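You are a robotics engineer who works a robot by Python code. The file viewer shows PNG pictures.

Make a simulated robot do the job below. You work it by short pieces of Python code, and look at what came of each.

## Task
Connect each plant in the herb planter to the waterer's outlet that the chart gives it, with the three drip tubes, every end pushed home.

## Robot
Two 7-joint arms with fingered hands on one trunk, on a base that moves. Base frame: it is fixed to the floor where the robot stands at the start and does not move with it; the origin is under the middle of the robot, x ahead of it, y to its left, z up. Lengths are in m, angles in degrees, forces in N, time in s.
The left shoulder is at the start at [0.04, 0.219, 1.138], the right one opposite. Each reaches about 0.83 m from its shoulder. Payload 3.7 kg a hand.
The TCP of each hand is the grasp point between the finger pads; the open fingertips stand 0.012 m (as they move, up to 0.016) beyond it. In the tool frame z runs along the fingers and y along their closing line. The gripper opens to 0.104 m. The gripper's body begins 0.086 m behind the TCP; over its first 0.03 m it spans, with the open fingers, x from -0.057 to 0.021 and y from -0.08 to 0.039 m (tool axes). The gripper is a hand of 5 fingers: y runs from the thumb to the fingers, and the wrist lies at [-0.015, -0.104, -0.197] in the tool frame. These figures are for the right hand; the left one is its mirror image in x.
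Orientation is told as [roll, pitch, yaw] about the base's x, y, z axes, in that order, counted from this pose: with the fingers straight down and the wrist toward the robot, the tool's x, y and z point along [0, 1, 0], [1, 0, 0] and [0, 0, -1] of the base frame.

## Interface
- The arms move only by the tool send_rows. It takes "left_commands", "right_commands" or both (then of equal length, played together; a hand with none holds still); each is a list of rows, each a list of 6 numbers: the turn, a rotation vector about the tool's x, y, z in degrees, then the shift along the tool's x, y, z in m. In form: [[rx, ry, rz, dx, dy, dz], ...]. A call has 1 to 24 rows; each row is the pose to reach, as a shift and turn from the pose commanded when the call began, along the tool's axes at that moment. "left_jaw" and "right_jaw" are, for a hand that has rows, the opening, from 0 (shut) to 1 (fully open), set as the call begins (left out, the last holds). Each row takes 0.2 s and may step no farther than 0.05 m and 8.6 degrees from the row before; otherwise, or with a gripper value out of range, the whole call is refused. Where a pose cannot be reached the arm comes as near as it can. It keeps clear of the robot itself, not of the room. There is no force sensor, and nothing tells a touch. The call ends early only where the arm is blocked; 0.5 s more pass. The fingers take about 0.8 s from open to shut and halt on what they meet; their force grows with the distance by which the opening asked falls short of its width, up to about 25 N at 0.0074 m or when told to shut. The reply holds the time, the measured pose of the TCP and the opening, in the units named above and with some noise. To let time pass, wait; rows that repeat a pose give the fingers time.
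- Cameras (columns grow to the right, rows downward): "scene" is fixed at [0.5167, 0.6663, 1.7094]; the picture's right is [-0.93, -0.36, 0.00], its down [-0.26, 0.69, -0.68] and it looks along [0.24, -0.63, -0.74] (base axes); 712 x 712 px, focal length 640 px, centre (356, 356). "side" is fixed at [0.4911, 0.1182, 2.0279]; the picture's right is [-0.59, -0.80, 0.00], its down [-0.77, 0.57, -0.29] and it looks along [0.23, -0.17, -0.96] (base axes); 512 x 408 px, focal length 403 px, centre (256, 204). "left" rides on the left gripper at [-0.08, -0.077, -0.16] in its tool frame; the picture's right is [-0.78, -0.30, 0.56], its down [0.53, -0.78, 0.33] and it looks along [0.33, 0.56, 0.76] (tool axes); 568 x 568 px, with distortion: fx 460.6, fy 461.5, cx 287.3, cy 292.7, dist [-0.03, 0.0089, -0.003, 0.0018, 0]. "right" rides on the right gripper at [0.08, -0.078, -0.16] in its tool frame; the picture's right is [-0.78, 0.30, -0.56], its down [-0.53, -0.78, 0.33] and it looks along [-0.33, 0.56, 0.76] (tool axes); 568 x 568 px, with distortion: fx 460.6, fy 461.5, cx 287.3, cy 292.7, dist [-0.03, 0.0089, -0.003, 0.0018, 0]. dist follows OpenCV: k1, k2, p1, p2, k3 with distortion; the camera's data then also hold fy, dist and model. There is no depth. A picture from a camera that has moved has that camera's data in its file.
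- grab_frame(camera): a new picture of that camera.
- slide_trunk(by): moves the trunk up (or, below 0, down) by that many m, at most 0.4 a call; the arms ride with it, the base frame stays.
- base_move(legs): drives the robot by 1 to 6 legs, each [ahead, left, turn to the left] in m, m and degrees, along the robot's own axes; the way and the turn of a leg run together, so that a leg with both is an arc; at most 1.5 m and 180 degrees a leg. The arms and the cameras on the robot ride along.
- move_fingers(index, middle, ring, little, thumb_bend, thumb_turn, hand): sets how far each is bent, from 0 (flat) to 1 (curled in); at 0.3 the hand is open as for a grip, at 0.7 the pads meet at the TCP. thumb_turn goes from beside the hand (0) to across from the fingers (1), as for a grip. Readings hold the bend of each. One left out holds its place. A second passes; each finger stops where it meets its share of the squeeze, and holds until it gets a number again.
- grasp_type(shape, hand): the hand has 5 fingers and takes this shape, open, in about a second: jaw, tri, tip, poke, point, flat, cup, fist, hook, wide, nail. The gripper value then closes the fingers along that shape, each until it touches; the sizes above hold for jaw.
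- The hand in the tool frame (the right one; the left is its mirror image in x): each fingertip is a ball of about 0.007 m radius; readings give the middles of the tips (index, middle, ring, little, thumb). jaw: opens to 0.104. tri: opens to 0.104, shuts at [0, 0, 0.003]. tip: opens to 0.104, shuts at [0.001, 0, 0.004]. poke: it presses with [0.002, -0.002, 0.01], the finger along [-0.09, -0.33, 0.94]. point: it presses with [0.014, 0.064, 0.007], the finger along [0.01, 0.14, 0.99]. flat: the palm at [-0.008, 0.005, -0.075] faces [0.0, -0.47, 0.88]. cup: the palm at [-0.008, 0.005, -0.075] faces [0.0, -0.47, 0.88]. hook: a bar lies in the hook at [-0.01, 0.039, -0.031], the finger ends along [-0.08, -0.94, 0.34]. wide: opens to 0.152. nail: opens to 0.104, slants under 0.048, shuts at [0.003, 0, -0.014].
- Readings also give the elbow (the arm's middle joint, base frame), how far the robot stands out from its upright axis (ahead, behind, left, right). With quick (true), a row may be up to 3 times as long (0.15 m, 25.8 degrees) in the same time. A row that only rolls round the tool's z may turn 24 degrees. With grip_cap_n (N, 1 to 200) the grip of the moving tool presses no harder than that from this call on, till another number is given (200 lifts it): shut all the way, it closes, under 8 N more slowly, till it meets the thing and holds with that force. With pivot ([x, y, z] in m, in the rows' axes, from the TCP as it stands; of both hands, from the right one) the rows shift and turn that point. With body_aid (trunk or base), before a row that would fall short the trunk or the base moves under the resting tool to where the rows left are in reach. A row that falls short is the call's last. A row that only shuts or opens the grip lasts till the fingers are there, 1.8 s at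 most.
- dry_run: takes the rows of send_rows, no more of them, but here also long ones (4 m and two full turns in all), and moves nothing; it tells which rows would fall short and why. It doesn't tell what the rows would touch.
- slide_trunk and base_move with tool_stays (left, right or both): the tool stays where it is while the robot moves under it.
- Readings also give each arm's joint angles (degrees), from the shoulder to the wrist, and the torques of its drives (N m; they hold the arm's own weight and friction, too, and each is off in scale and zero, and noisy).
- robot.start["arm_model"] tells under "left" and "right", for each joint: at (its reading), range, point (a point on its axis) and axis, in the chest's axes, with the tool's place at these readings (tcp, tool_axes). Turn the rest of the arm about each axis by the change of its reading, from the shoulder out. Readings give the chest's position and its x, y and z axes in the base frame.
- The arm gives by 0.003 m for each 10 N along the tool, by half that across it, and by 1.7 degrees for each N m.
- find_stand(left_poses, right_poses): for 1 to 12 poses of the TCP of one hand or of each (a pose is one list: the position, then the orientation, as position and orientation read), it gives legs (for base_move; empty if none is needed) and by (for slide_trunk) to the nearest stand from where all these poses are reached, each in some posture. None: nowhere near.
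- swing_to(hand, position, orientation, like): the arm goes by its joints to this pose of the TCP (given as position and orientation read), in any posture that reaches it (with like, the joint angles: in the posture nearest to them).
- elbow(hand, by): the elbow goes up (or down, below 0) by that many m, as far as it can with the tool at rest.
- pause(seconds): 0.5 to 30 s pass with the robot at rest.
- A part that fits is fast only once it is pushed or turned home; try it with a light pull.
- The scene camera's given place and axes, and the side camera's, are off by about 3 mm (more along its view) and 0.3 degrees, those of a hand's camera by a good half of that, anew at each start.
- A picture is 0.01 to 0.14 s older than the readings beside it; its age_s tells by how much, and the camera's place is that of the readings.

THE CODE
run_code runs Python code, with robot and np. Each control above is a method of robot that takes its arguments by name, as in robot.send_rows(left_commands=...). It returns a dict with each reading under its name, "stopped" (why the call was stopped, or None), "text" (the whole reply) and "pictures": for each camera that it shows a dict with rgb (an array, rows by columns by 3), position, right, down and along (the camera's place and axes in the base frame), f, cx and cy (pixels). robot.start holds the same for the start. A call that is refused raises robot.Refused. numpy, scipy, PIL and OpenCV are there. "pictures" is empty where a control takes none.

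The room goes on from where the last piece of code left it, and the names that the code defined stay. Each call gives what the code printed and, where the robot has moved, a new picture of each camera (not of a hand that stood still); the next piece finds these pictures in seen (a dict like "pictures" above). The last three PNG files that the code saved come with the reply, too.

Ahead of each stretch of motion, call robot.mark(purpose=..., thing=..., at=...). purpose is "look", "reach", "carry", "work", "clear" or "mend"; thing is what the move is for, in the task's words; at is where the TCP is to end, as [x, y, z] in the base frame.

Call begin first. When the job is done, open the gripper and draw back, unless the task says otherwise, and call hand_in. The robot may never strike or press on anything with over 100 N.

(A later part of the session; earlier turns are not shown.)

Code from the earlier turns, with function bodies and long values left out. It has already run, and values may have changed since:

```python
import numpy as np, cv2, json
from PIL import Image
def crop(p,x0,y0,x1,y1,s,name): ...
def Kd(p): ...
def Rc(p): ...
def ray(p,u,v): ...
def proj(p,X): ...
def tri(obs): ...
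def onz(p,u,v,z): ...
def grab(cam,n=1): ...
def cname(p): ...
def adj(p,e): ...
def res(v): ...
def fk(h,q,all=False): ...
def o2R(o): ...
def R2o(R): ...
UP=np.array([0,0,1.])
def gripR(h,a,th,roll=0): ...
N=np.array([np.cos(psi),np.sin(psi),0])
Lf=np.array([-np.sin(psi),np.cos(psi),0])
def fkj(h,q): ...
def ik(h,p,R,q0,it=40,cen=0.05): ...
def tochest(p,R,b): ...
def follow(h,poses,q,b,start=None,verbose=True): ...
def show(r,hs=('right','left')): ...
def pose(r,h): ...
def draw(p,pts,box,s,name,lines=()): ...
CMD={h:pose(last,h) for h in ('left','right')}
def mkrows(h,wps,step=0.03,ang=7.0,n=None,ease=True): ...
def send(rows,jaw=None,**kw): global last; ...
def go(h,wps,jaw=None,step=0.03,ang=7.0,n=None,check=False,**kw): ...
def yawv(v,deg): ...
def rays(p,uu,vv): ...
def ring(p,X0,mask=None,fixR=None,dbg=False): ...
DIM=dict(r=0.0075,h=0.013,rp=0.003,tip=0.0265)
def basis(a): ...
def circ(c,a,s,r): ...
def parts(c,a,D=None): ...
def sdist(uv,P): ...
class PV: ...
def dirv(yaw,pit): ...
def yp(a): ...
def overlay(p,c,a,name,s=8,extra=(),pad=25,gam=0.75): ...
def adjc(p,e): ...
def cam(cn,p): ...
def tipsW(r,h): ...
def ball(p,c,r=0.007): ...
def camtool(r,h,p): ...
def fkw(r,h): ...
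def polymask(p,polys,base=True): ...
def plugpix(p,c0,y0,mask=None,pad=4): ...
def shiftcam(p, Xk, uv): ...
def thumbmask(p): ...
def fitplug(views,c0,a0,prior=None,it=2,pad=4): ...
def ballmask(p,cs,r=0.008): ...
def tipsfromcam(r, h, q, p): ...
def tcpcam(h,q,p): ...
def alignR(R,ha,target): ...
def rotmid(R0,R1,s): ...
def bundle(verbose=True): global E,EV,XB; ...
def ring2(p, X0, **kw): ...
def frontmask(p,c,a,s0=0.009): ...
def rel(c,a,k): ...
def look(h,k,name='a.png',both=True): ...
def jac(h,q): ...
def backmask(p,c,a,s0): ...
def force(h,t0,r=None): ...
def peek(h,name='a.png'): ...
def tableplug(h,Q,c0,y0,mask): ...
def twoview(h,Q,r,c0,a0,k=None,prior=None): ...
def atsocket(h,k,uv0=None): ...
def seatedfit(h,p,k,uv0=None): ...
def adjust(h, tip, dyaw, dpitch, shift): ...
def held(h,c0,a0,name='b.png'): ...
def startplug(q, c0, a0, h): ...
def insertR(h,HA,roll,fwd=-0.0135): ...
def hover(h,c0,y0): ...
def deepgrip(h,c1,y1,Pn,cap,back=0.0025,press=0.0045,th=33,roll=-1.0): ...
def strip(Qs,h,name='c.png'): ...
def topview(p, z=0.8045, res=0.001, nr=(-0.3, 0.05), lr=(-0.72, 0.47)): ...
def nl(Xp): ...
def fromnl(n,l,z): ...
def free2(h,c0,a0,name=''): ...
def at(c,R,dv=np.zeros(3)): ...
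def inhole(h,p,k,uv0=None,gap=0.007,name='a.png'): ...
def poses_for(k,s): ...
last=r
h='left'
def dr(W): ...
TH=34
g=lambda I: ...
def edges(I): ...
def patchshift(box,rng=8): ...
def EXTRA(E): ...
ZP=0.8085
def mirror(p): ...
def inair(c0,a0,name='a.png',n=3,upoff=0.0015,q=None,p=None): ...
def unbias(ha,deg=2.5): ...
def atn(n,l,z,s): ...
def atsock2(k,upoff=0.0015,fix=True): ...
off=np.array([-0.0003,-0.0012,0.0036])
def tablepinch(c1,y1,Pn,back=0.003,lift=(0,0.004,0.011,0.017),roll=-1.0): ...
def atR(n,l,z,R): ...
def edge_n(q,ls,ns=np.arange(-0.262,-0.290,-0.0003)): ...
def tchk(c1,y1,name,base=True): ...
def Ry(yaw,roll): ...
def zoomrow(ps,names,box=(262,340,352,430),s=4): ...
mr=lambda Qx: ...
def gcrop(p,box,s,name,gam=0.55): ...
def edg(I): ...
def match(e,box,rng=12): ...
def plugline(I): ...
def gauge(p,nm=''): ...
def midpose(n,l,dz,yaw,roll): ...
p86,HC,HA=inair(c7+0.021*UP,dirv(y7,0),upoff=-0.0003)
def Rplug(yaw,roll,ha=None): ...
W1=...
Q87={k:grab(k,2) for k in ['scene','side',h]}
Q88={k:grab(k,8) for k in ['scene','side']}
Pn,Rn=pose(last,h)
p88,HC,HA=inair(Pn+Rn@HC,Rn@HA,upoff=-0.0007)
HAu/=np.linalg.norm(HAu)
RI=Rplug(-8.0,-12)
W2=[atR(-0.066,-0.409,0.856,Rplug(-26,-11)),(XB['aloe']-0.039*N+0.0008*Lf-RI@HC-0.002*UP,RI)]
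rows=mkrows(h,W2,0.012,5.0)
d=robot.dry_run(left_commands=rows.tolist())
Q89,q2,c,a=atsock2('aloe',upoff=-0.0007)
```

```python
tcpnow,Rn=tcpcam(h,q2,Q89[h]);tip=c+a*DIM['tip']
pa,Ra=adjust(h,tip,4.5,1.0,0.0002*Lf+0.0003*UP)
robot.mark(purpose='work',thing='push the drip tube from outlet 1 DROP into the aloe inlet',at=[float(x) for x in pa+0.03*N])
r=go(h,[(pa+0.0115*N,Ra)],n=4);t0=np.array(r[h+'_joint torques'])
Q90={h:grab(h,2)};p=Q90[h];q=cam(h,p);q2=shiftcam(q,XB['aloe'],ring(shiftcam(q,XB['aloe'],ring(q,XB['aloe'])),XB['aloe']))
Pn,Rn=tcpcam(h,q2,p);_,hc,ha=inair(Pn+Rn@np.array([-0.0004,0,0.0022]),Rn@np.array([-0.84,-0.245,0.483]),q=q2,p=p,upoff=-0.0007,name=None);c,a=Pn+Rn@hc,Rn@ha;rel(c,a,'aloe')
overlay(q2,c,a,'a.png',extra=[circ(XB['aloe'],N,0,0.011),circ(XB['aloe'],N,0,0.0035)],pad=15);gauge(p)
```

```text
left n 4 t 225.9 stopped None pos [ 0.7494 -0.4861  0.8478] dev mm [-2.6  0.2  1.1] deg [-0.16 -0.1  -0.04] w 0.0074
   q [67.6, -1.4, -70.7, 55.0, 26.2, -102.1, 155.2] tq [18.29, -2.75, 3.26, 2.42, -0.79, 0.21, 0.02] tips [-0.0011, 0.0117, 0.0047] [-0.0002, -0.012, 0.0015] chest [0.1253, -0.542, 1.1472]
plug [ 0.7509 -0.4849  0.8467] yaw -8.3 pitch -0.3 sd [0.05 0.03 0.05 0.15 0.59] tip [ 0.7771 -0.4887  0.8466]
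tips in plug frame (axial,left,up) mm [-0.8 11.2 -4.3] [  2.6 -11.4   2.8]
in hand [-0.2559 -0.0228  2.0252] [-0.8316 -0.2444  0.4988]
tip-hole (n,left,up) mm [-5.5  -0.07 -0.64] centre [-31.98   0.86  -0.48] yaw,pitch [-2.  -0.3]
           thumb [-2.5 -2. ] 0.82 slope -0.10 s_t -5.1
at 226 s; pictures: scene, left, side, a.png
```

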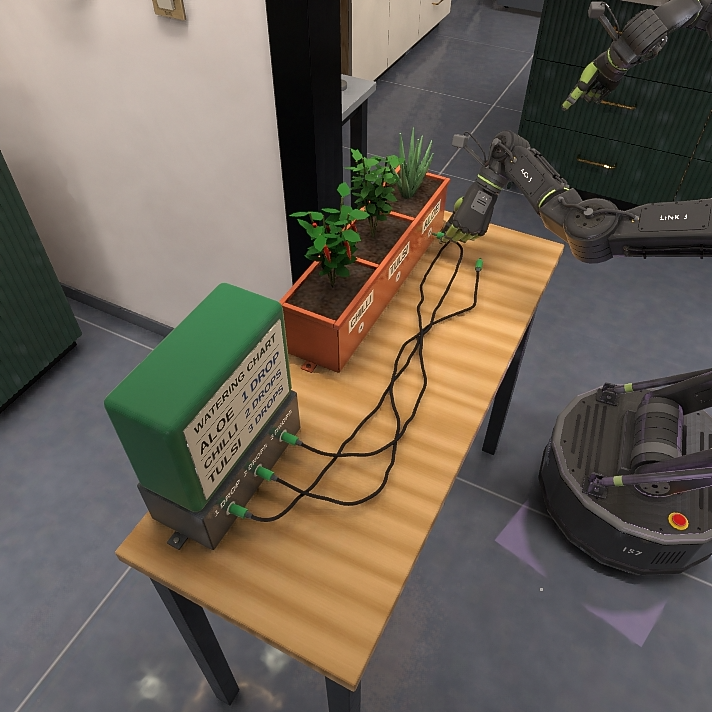

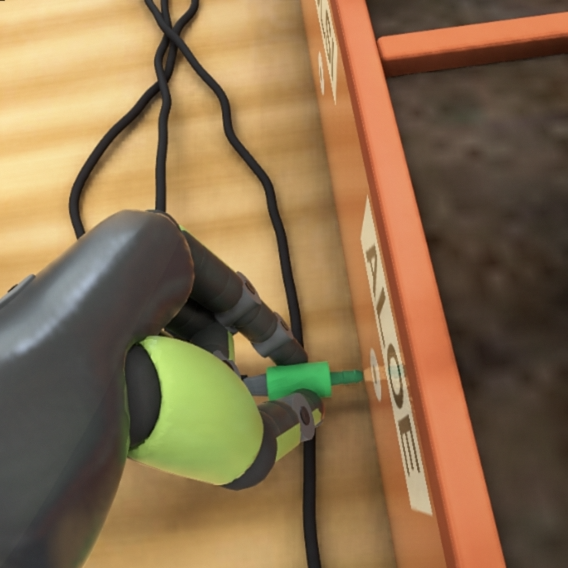

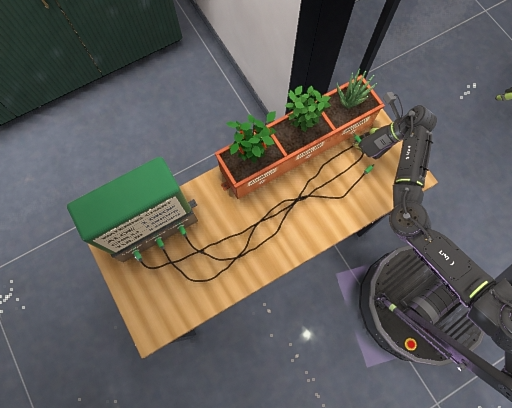

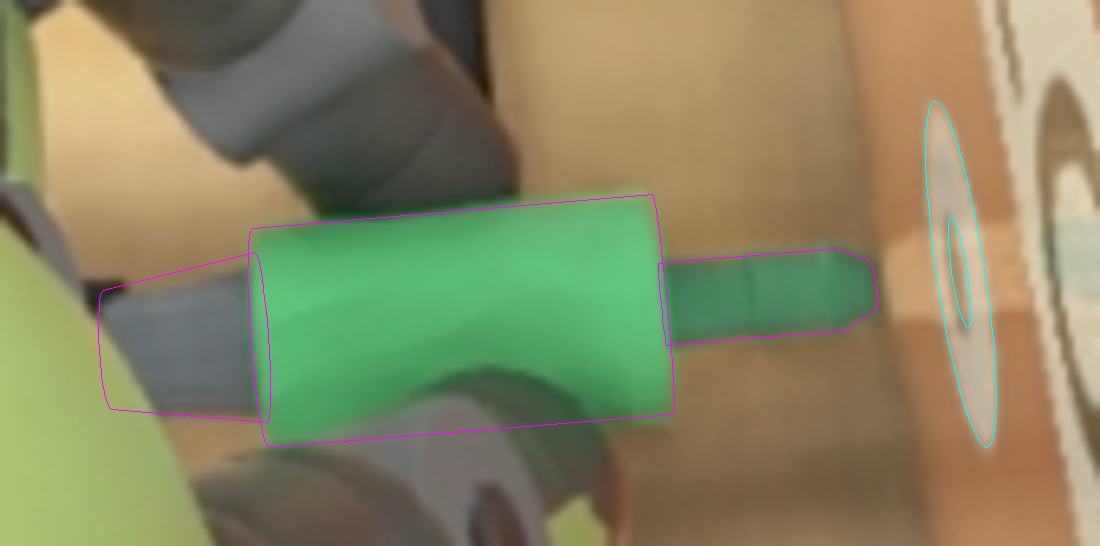

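```python
p0,R0=CMD[h]
r=go(h,[(p0+0.004*N+0.0006*UP,R0),(p0+0.0165*N+0.0006*UP,R0)],n=4);force(h,t0)
Q91=peek(h,'b.png');c,a=inhole(h,Q91[h],'aloe',gap=0.006);gauge(Q91[h])
```

```text
left n 4 t 229.1 stopped None pos [ 0.7649 -0.4858  0.8491] dev mm [-3.5  2.3  1.8] deg [ 0.02  0.12 -0.08] w 0.0074
   q [72.2, -3.7, -77.7, 46.8, 33.9, -96.8, 155.5] tq [21.57, -2.16, 3.88, 1.92, -1.81, 2.07, 0.26] tips [-0.0016, 0.0122, 0.0054] [0.002, -0.0113, 0.0017] chest [0.1211, -0.5425, 1.1477]
force n,l,up [10.7 -0.9 -1. ]
plug [ 0.7631 -0.4859  0.8467] yaw -11.0 pitch -0.7 sd [0.08 0.08 0.33 0.24 0.78] tip [ 0.7891 -0.491   0.8463]
tip-hole (n,left,up) mm [ 6.67 -0.99 -0.91] centre [-19.73   1.17  -0.57] yaw,pitch [-4.7 -0.7]
gap mm 6.8 tcp [-19.    1.    2.8]
tips rel hole [-17.6  12.7  -3.6] [-17.4 -10.5   2.6]
           thumb [-5.75 -1.25] 0.81 slope -0.02 s_t -6.1
at 229 s; pictures: scene, left, side, b.png, a.png
```

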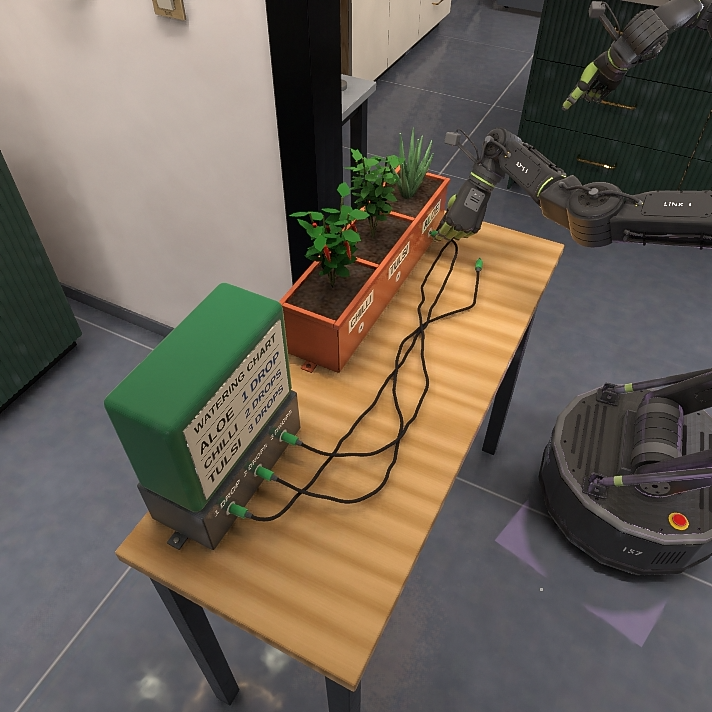

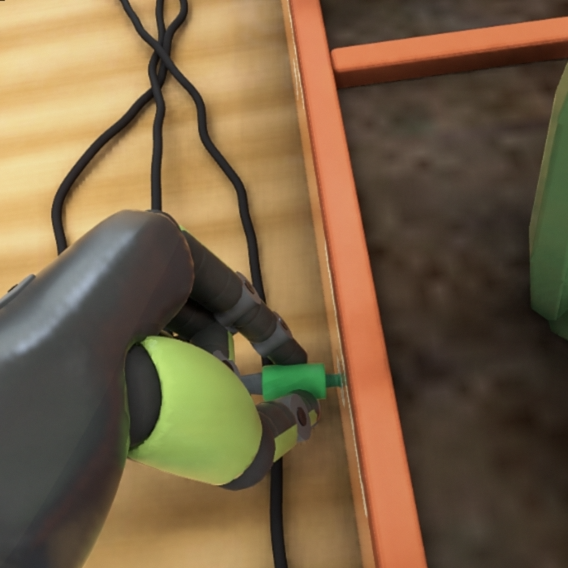

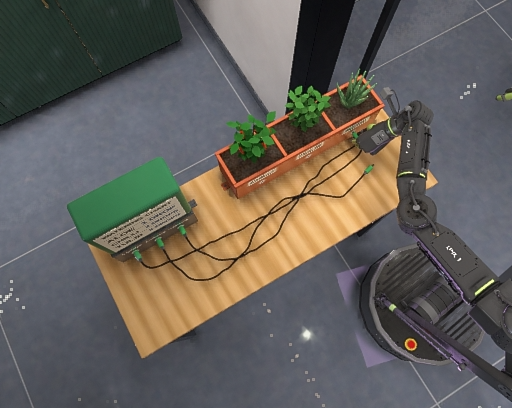

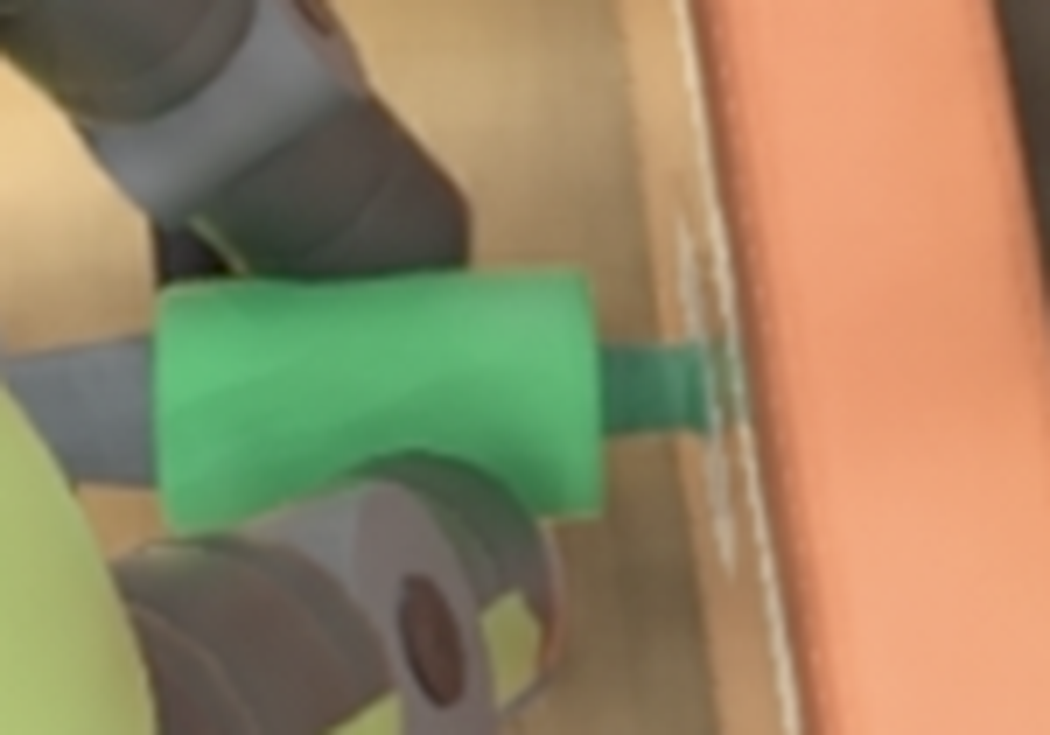

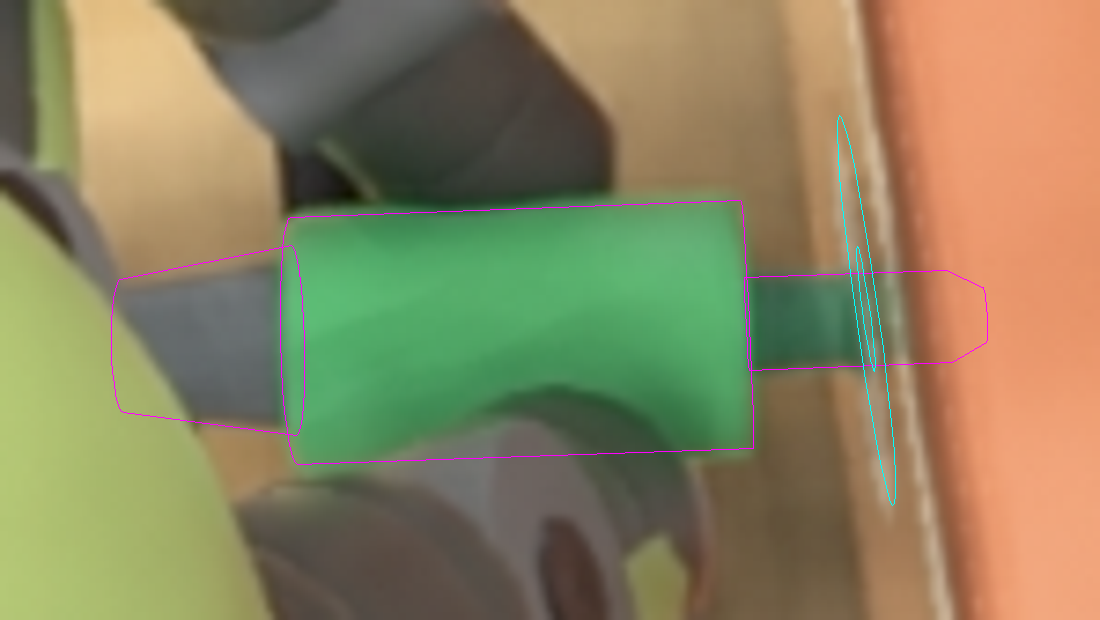

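```python
p0,R0=CMD[h]
r=go(h,[(p0-0.0018*Lf+0.001*N+0.0003*UP,R0),(p0-0.0022*Lf+0.008*N+0.0010*UP,R0)],n=4);force(h,t0)
Q92=peek(h,'b.png');c,a=inhole(h,Q92[h],'aloe',gap=0.002);gauge(Q92[h])
```

```text
left n 4 t 230.4 stopped None pos [ 0.7705 -0.4881  0.8484] dev mm [-5.6  3.1  0.1] deg [-0.03  0.51  0.14] w 0.0068
   q [74.7, -5.4, -82.5, 42.2, 39.2, -94.0, 155.6] tq [24.53, -3.02, 3.61, 1.86, -2.26, 2.75, 0.27] tips [-0.0016, 0.0122, 0.0054] [0.0008, -0.0104, 0.002] chest [0.1223, -0.5417, 1.1494]
force n,l,up [13.7 -2.1  0.6]
plug [ 0.77   -0.4881  0.8469] yaw -9.0 pitch 0.5 sd [0.1  0.11 0.39 0.39 0.92] tip [ 0.7961 -0.4922  0.8471]
tip-hole (n,left,up) mm [13.82 -1.48 -0.12] centre [-12.65  -0.23  -0.35] yaw,pitch [-2.7  0.5]
gap mm -0.3 tcp [-11.5  -0.9   3.5]
tips rel hole [-10.2  10.8  -2.9] [ -9.  -11.2   3.4]
           thumb [-5.   -2.75] 0.79 slope -0.05 s_t -4.5
at 231 s; pictures: scene, left, side, b.png, a.png
```

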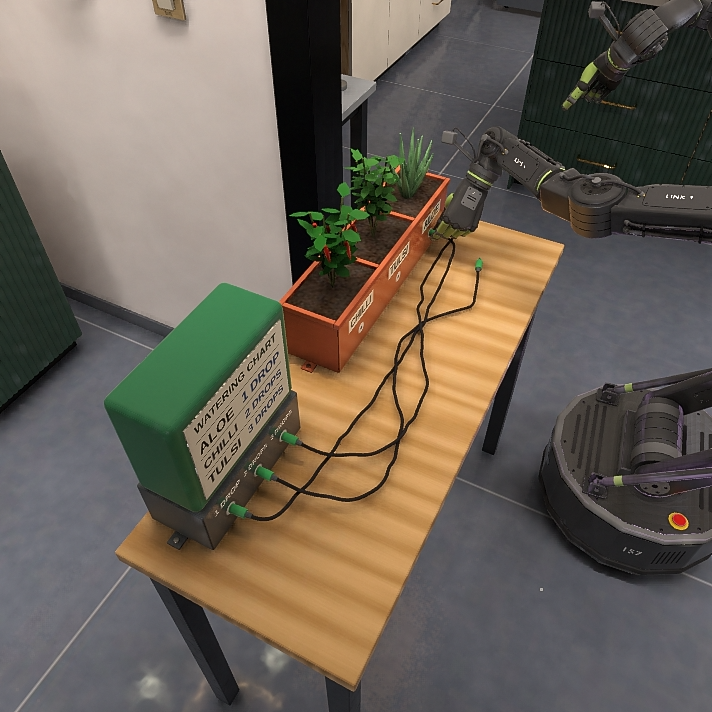

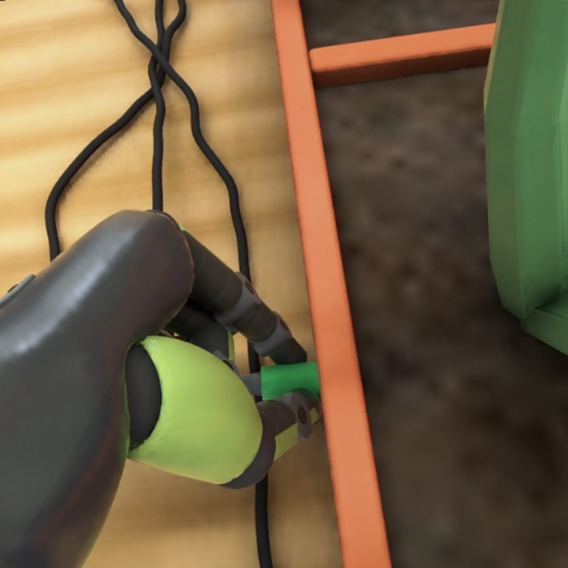

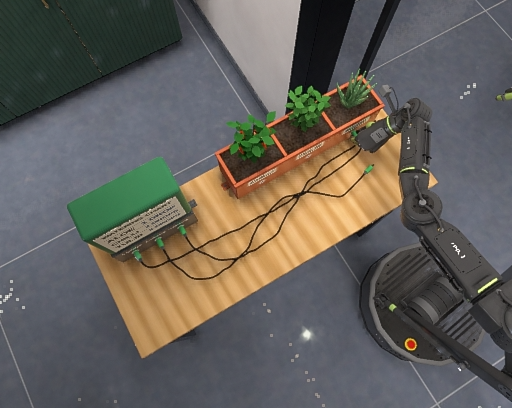

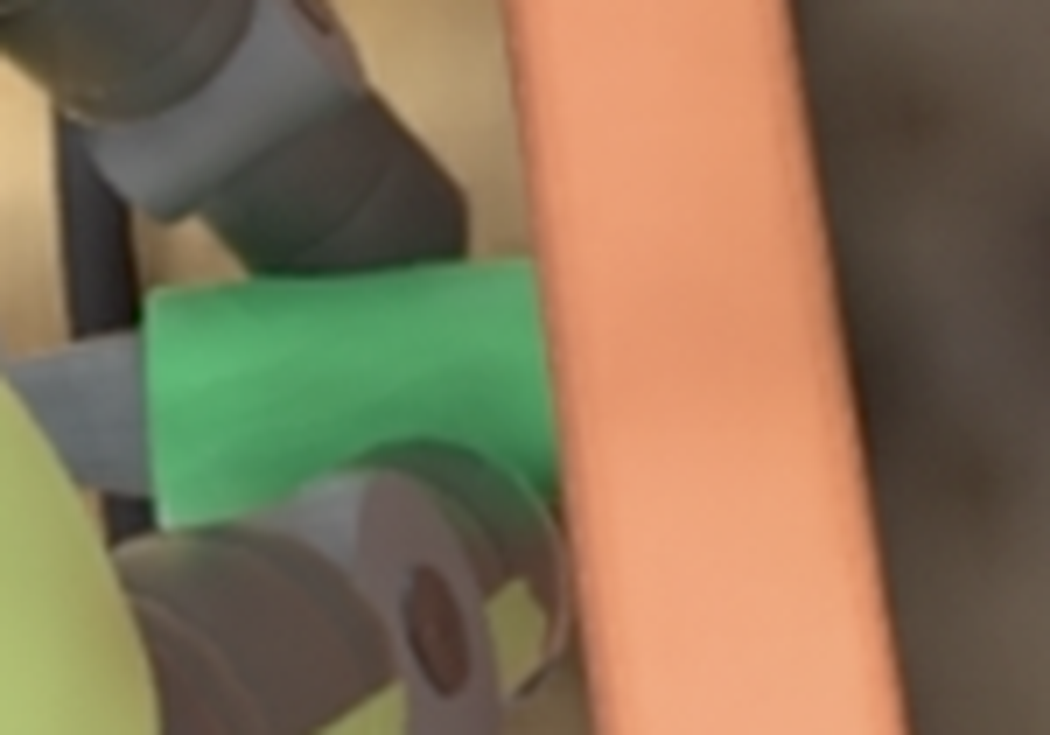

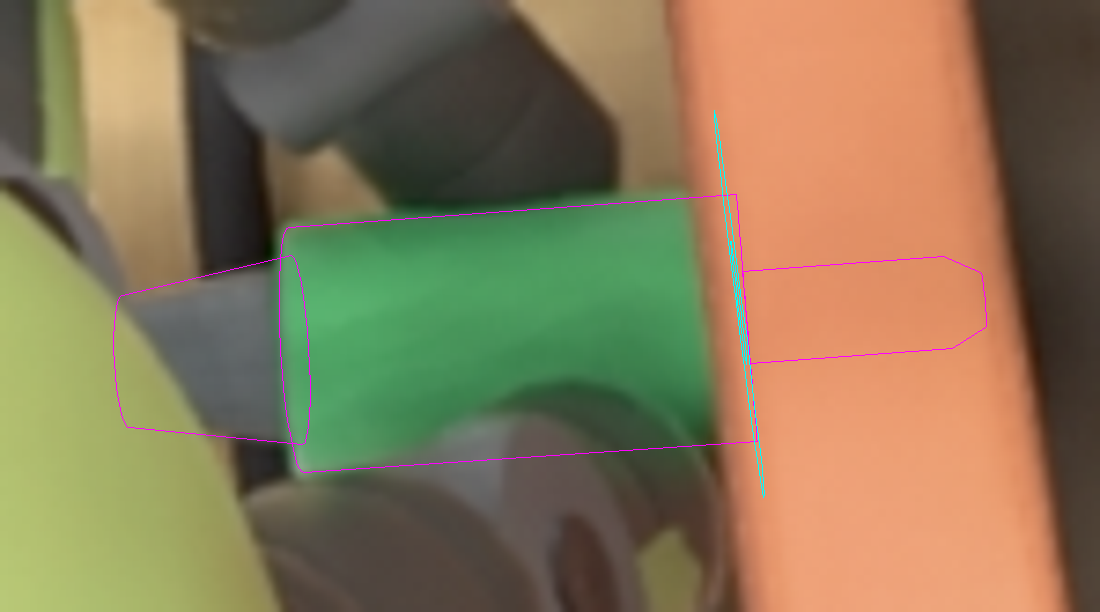

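```python
p0,R0=CMD[h]
r=go(h,[(p0+0.0025*N+0.0003*UP,R0)],n=2);force(h,t0);Qa=grab(h,3)
p0,R0=CMD[h]
r=go(h,[(p0-0.0125*N-0.0015*UP+0.0008*Lf,R0)],n=4);force(h,t0)
Q93=peek(h,'b.png');strip([Q92[h],Qa,Q93[h]],h)
c,a=inhole(h,Q93[h],'aloe',gap=0.0)
```

```text
left n 2 t 231.3 stopped None pos [ 0.7709 -0.4882  0.8483] dev mm [-7.7  3.3 -0.3] deg [-0.03  0.51  0.14] w 0.0068
   q [74.8, -5.9, -82.5, 41.3, 39.2, -93.6, 155.2] tq [25.54, -2.82, 3.94, 1.45, -2.62, 3.06, 0.39] tips [-0.0016, 0.0122, 0.0054] [0.0028, -0.0109, 0.0028] chest [0.1213, -0.5417, 1.1487]
force n,l,up [16.  -1.6  1.2]
left n 4 t 232.3 stopped None pos [ 0.7689 -0.4889  0.8487] dev mm [2.6 0.4 1.6] deg [-0.05 -0.18 -0.22] w 0.0069
   q [74.1, -3.7, -82.4, 46.5, 38.4, -95.1, 157.4] tq [18.1, -3.01, 3.6, 2.43, -0.33, -0.3, 0.1] tips [-0.0016, 0.0122, 0.0054] [-0.0007, -0.0104, 0.0012] chest [0.1262, -0.5424, 1.1491]
force n,l,up [-3.1  0.2  1.1]
plug [ 0.7702 -0.4881  0.8467] yaw -8.5 pitch 1.2 sd [0.08 0.11 0.39 0.36 0.86] tip [ 0.7964 -0.492   0.8473]
tip-hole (n,left,up) mm [14.04 -1.19  0.04] centre [-12.44  -0.18  -0.52] yaw,pitch [-2.2  1.2]
gap mm -0.6 tcp [-14.   -0.8   2.4]
tips rel hole [-12.5  10.9  -4. ] [-10.6 -10.7   3.7]
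at 232 s; pictures: scene, side, b.png, c.png, a.png
```

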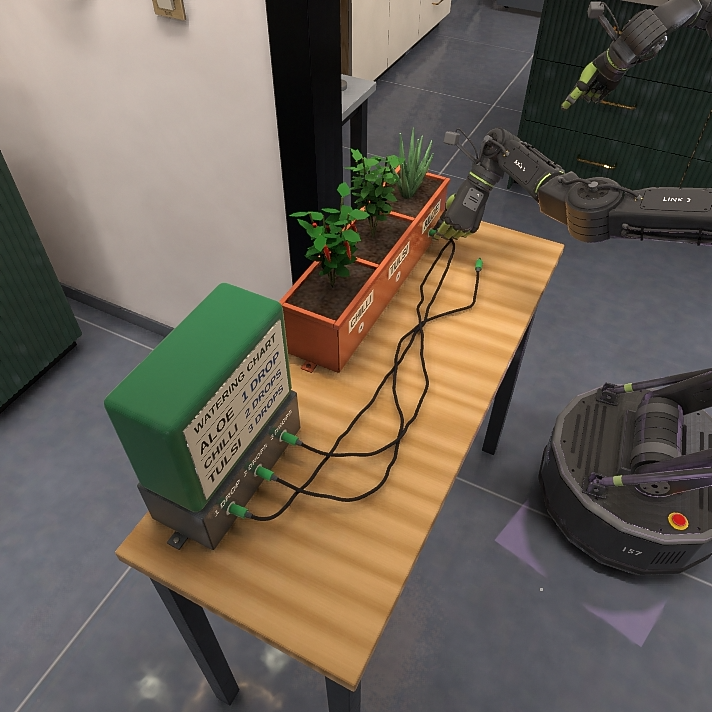

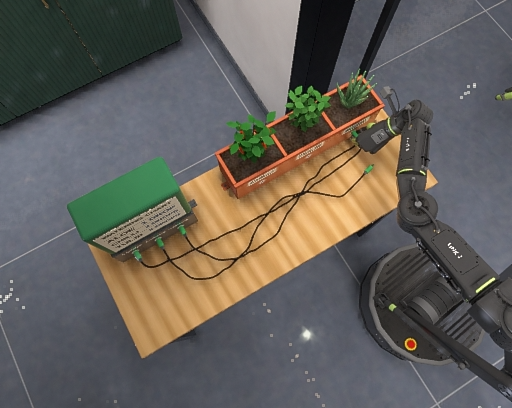

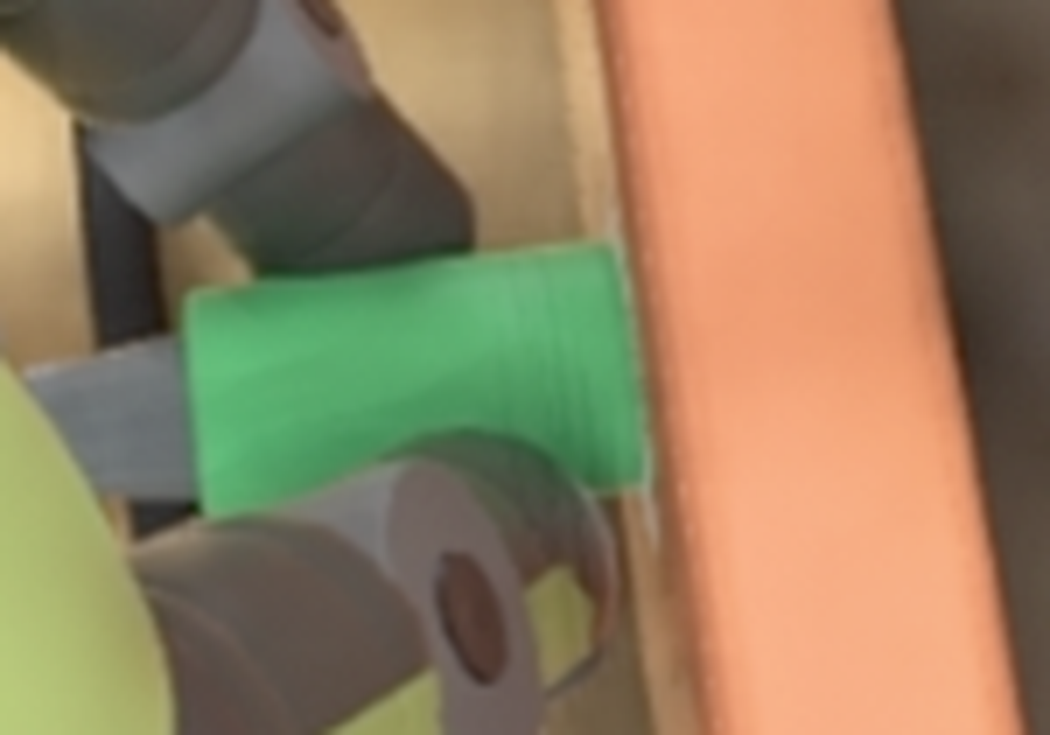

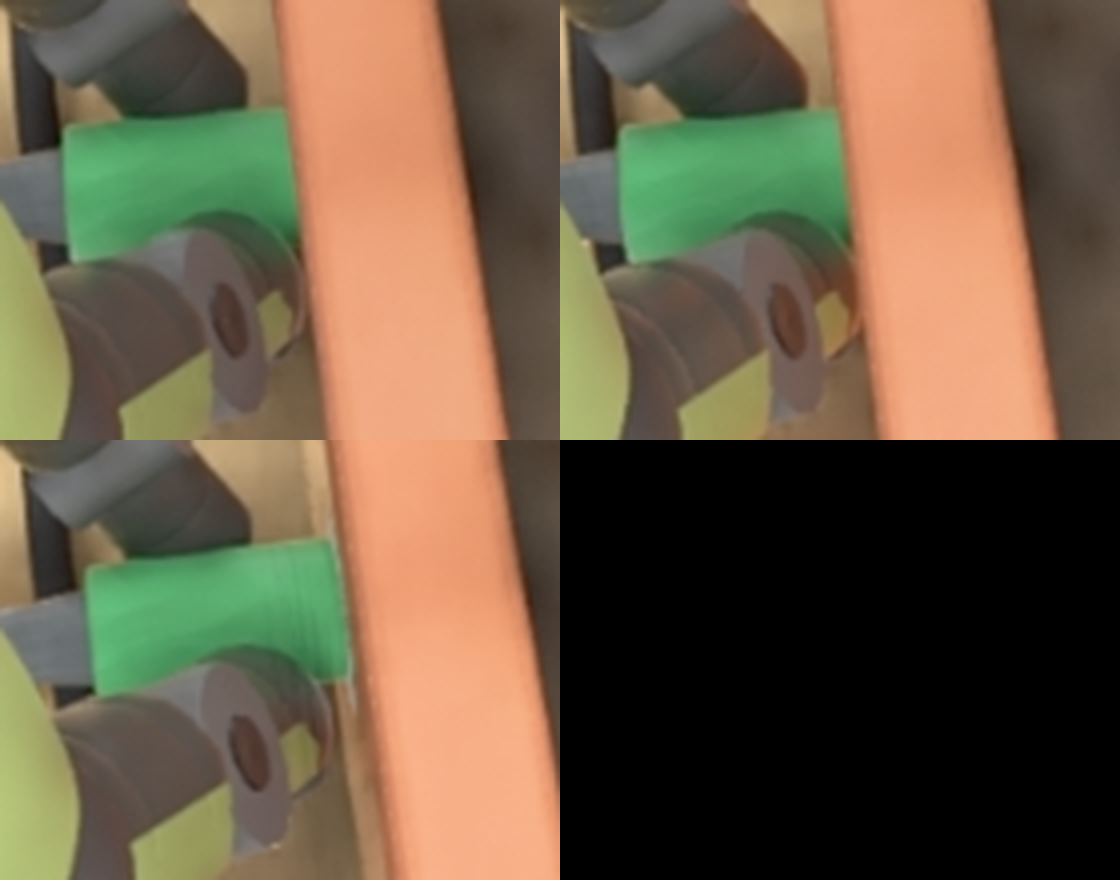

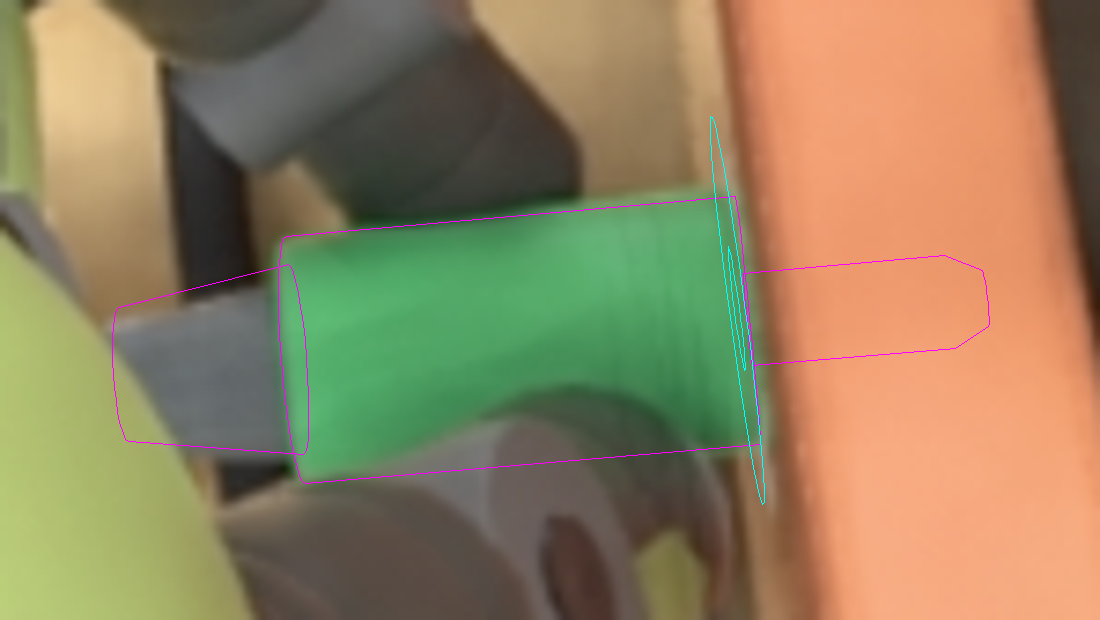

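```python
p0,R0=CMD[h]
r=go(h,[(p0-0.003*N-0.0003*UP,R0)],n=1);force(h,t0)
Q94=peek(h,'b.png')
Q94['side']=grab('side',4);Q94['scene']=grab('scene',4)
Image.fromarray(np.vstack([topview(cam(k,Q94[k]))[0] for k in ['side','scene']])).save('a.png')
gcrop(Q94['scene'],(370,220,500,420),6,'c.png',0.6)
```

```text
left n 1 t 232.9 stopped None pos [ 0.7662 -0.4889  0.8473] dev mm [2.9 0.1 0.5] deg [-0.24 -0.3  -0.4 ] w 0.0068
   q [73.9, -2.7, -82.4, 48.8, 38.2, -95.8, 158.2] tq [16.55, -3.14, 3.36, 3.04, 0.34, -1.86, -0.02] tips [-0.0005, 0.011, 0.0059] [-0.0027, -0.0122, 0.0018] chest [0.1272, -0.5414, 1.1489]
force n,l,up [-11.9   1.4   3.8]
at 233 s; pictures: scene, side, b.png, a.png, c.png
```

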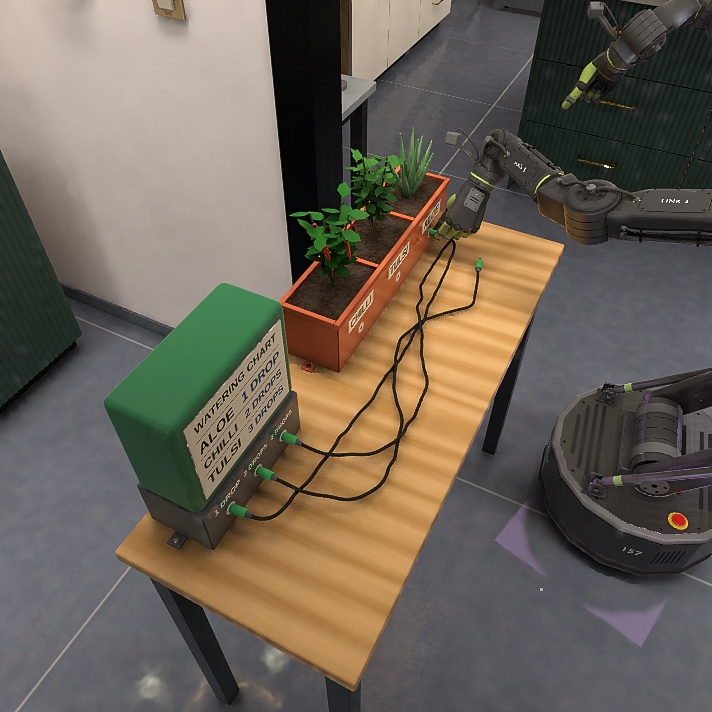

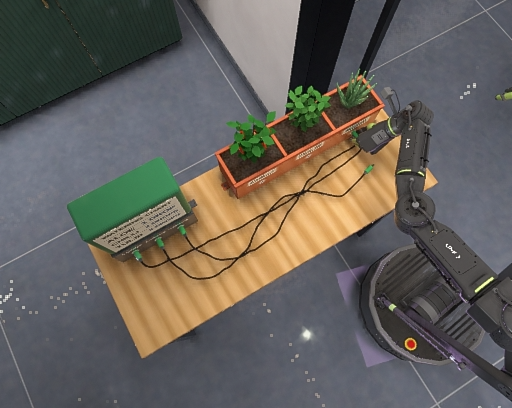

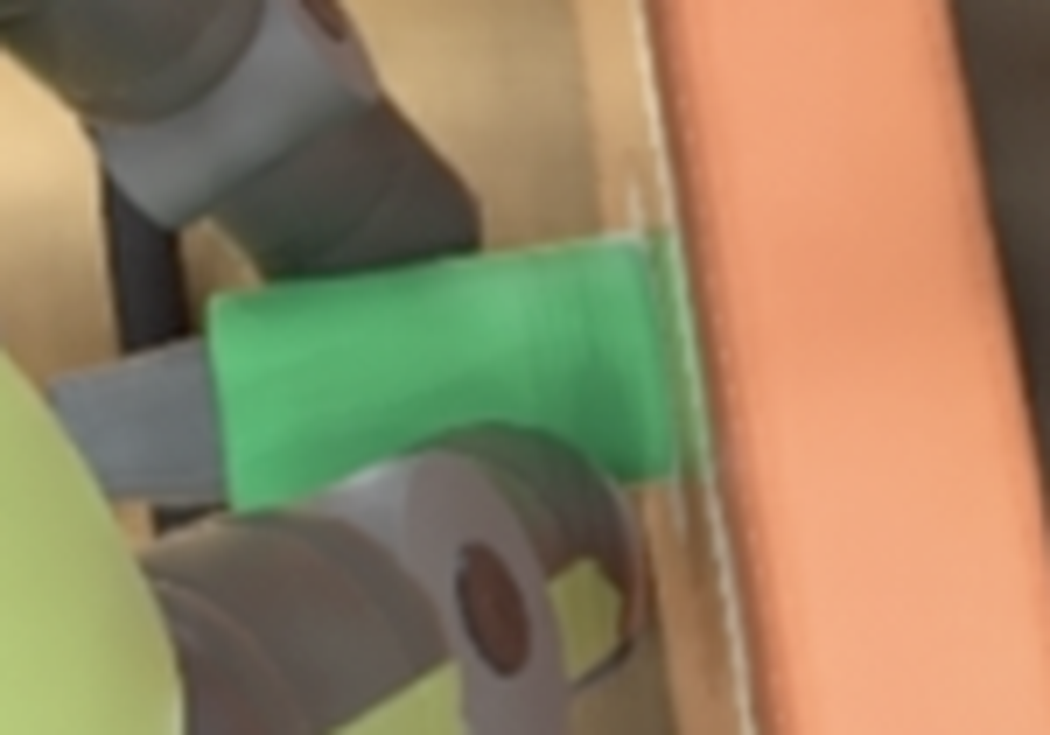

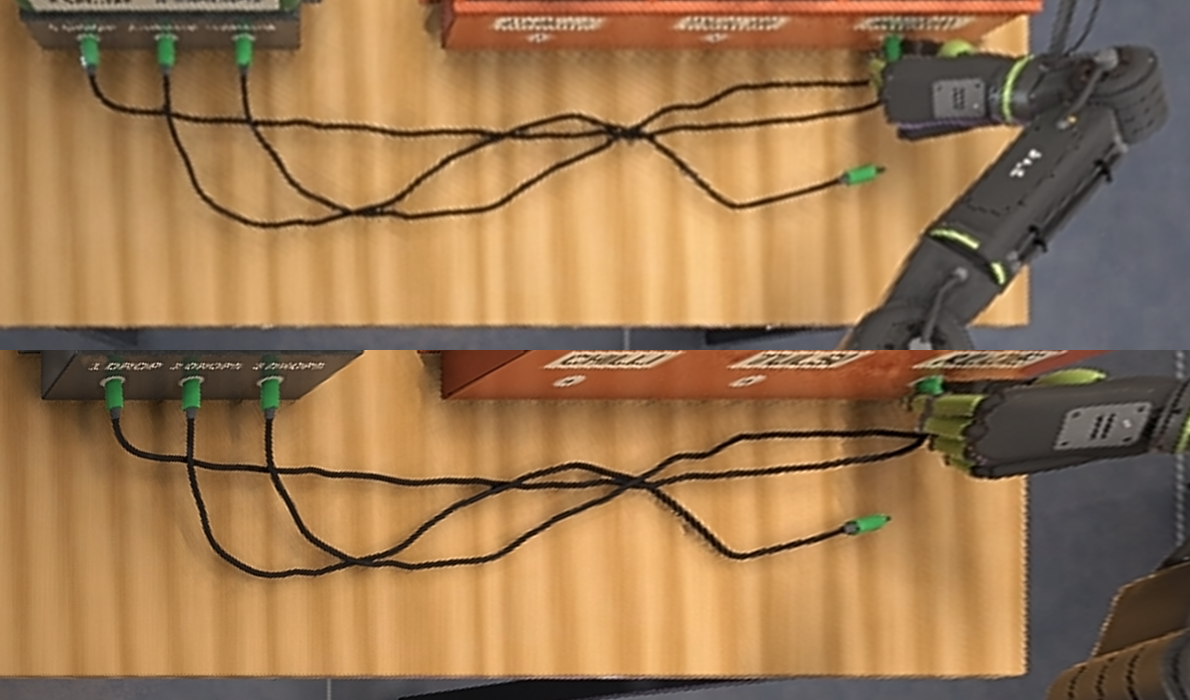

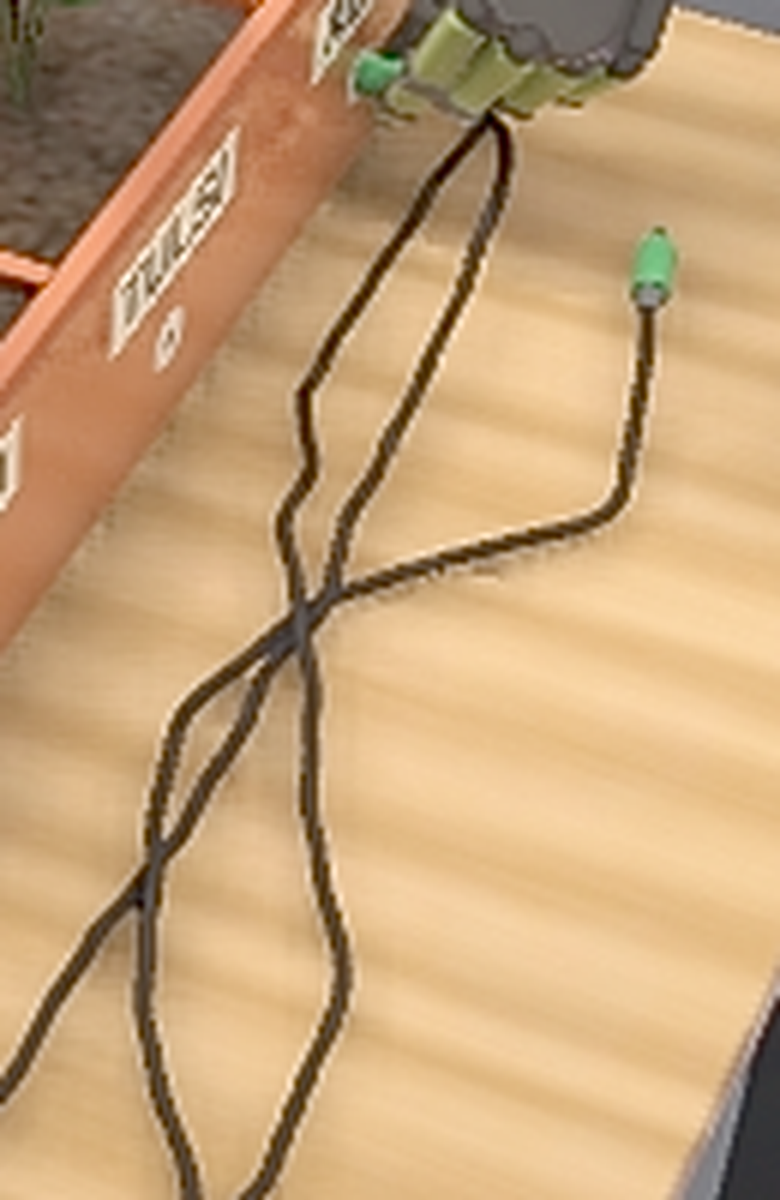

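```python
uv,cB,yB=plugpix(cam('side',Q94['side']),fromnl(-0.126,-0.389,ZP),-80);print(cB,nl(cB),yB)
p0,R0=CMD[h]
Rp=gripR(h,dirv(yB,0),TH,-1.0)
ph=cB-0.003*dirv(yB,0)+0.020*UP-Rp@off
rows1=np.array([np.r_[0,0,0,R0.T@v] for v in (0.005*N,0.005*N,0.003*N+0.008*UP)])
rows2=mkrows(h,[(p0+0.028*UP-0.006*N,R0),(fromnl(-0.085,-0.395,0.885),rotmid(R0,Rp,0.5)),(ph+0.022*UP,rotmid(R0,Rp,0.95)),(ph,Rp)],0.02,7)
rows2=np.array([q for i,q in enumerate(rows2) if i>2 or (R0@q[3:])[2]>0.012])
rows=np.r_[rows1,rows2];print(len(rows))
d=robot.dry_run(left_commands=rows.tolist());print(d['text'][:60])
robot.mark(purpose='clear',thing='drip tube seated in the aloe inlet',at=[float(x) for x in p0+0.028*UP-0.006*N])
r=send({h:rows[:5]},{h:0.26})
Q95=peek(h,'c.png')
robot.mark(purpose='reach',thing='free end of the drip tube from outlet 2 DROPS',at=[float(x) for x in ph-0.02*UP])
R0=CMD[h][1]
r=go(h,[(fromnl(-0.085,-0.395,0.885),rotmid(R0,Rp,0.5)),(ph+0.022*UP,rotmid(R0,Rp,0.95)),(ph,Rp)],step=0.02,ang=7)
Q96,c1,y1,Pn=hover(h,cB,yB);print(nl(c1))
```

```text
[ 0.659  -0.4619  0.8085] [-0.1257 -0.3868] -81.81155137268762
20
every row is in reach
left fingertips at the last pose, as n
left n 5 t 234.4 stopped None pos [ 0.7509 -0.4858  0.8826] dev mm [-1.8  1.4  1.8] deg [-0.12  0.08  0.1 ] w 0.0254
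   q [75.7, 1.0, -80.2, 58.0, 39.1, -102.1, 158.7] tq [17.86, -1.85, 3.75, 1.13, -0.66, -0.12, -0.03] tips [-0.0001, 0.0211, 0.0044] [0.0001, -0.0212, 0.0028] chest [0.1239, -0.5417, 1.1481]
left n 16 t 238.1 stopped None pos [ 0.6594 -0.4542  0.8311] dev mm [-0.   2.3 -0.2] deg [0.2  0.03 0.01] w 0.0255
   q [72.2, 44.3, -96.4, 103.1, 33.5, -39.0, 104.5] tq [14.07, 1.08, 6.27, 1.71, -0.55, 0.47, 0.06] tips [-0.0001, 0.0211, 0.0044] [0.0001, -0.0212, 0.0028] chest [0.1231, -0.541, 1.1482]
[ 0.6612 -0.462   0.8085] -82.67154070509 [ 0.659  -0.4563  0.8337]
[-0.1235 -0.3867]
at 238 s; pictures: scene, left, side, c.png, a.png
```

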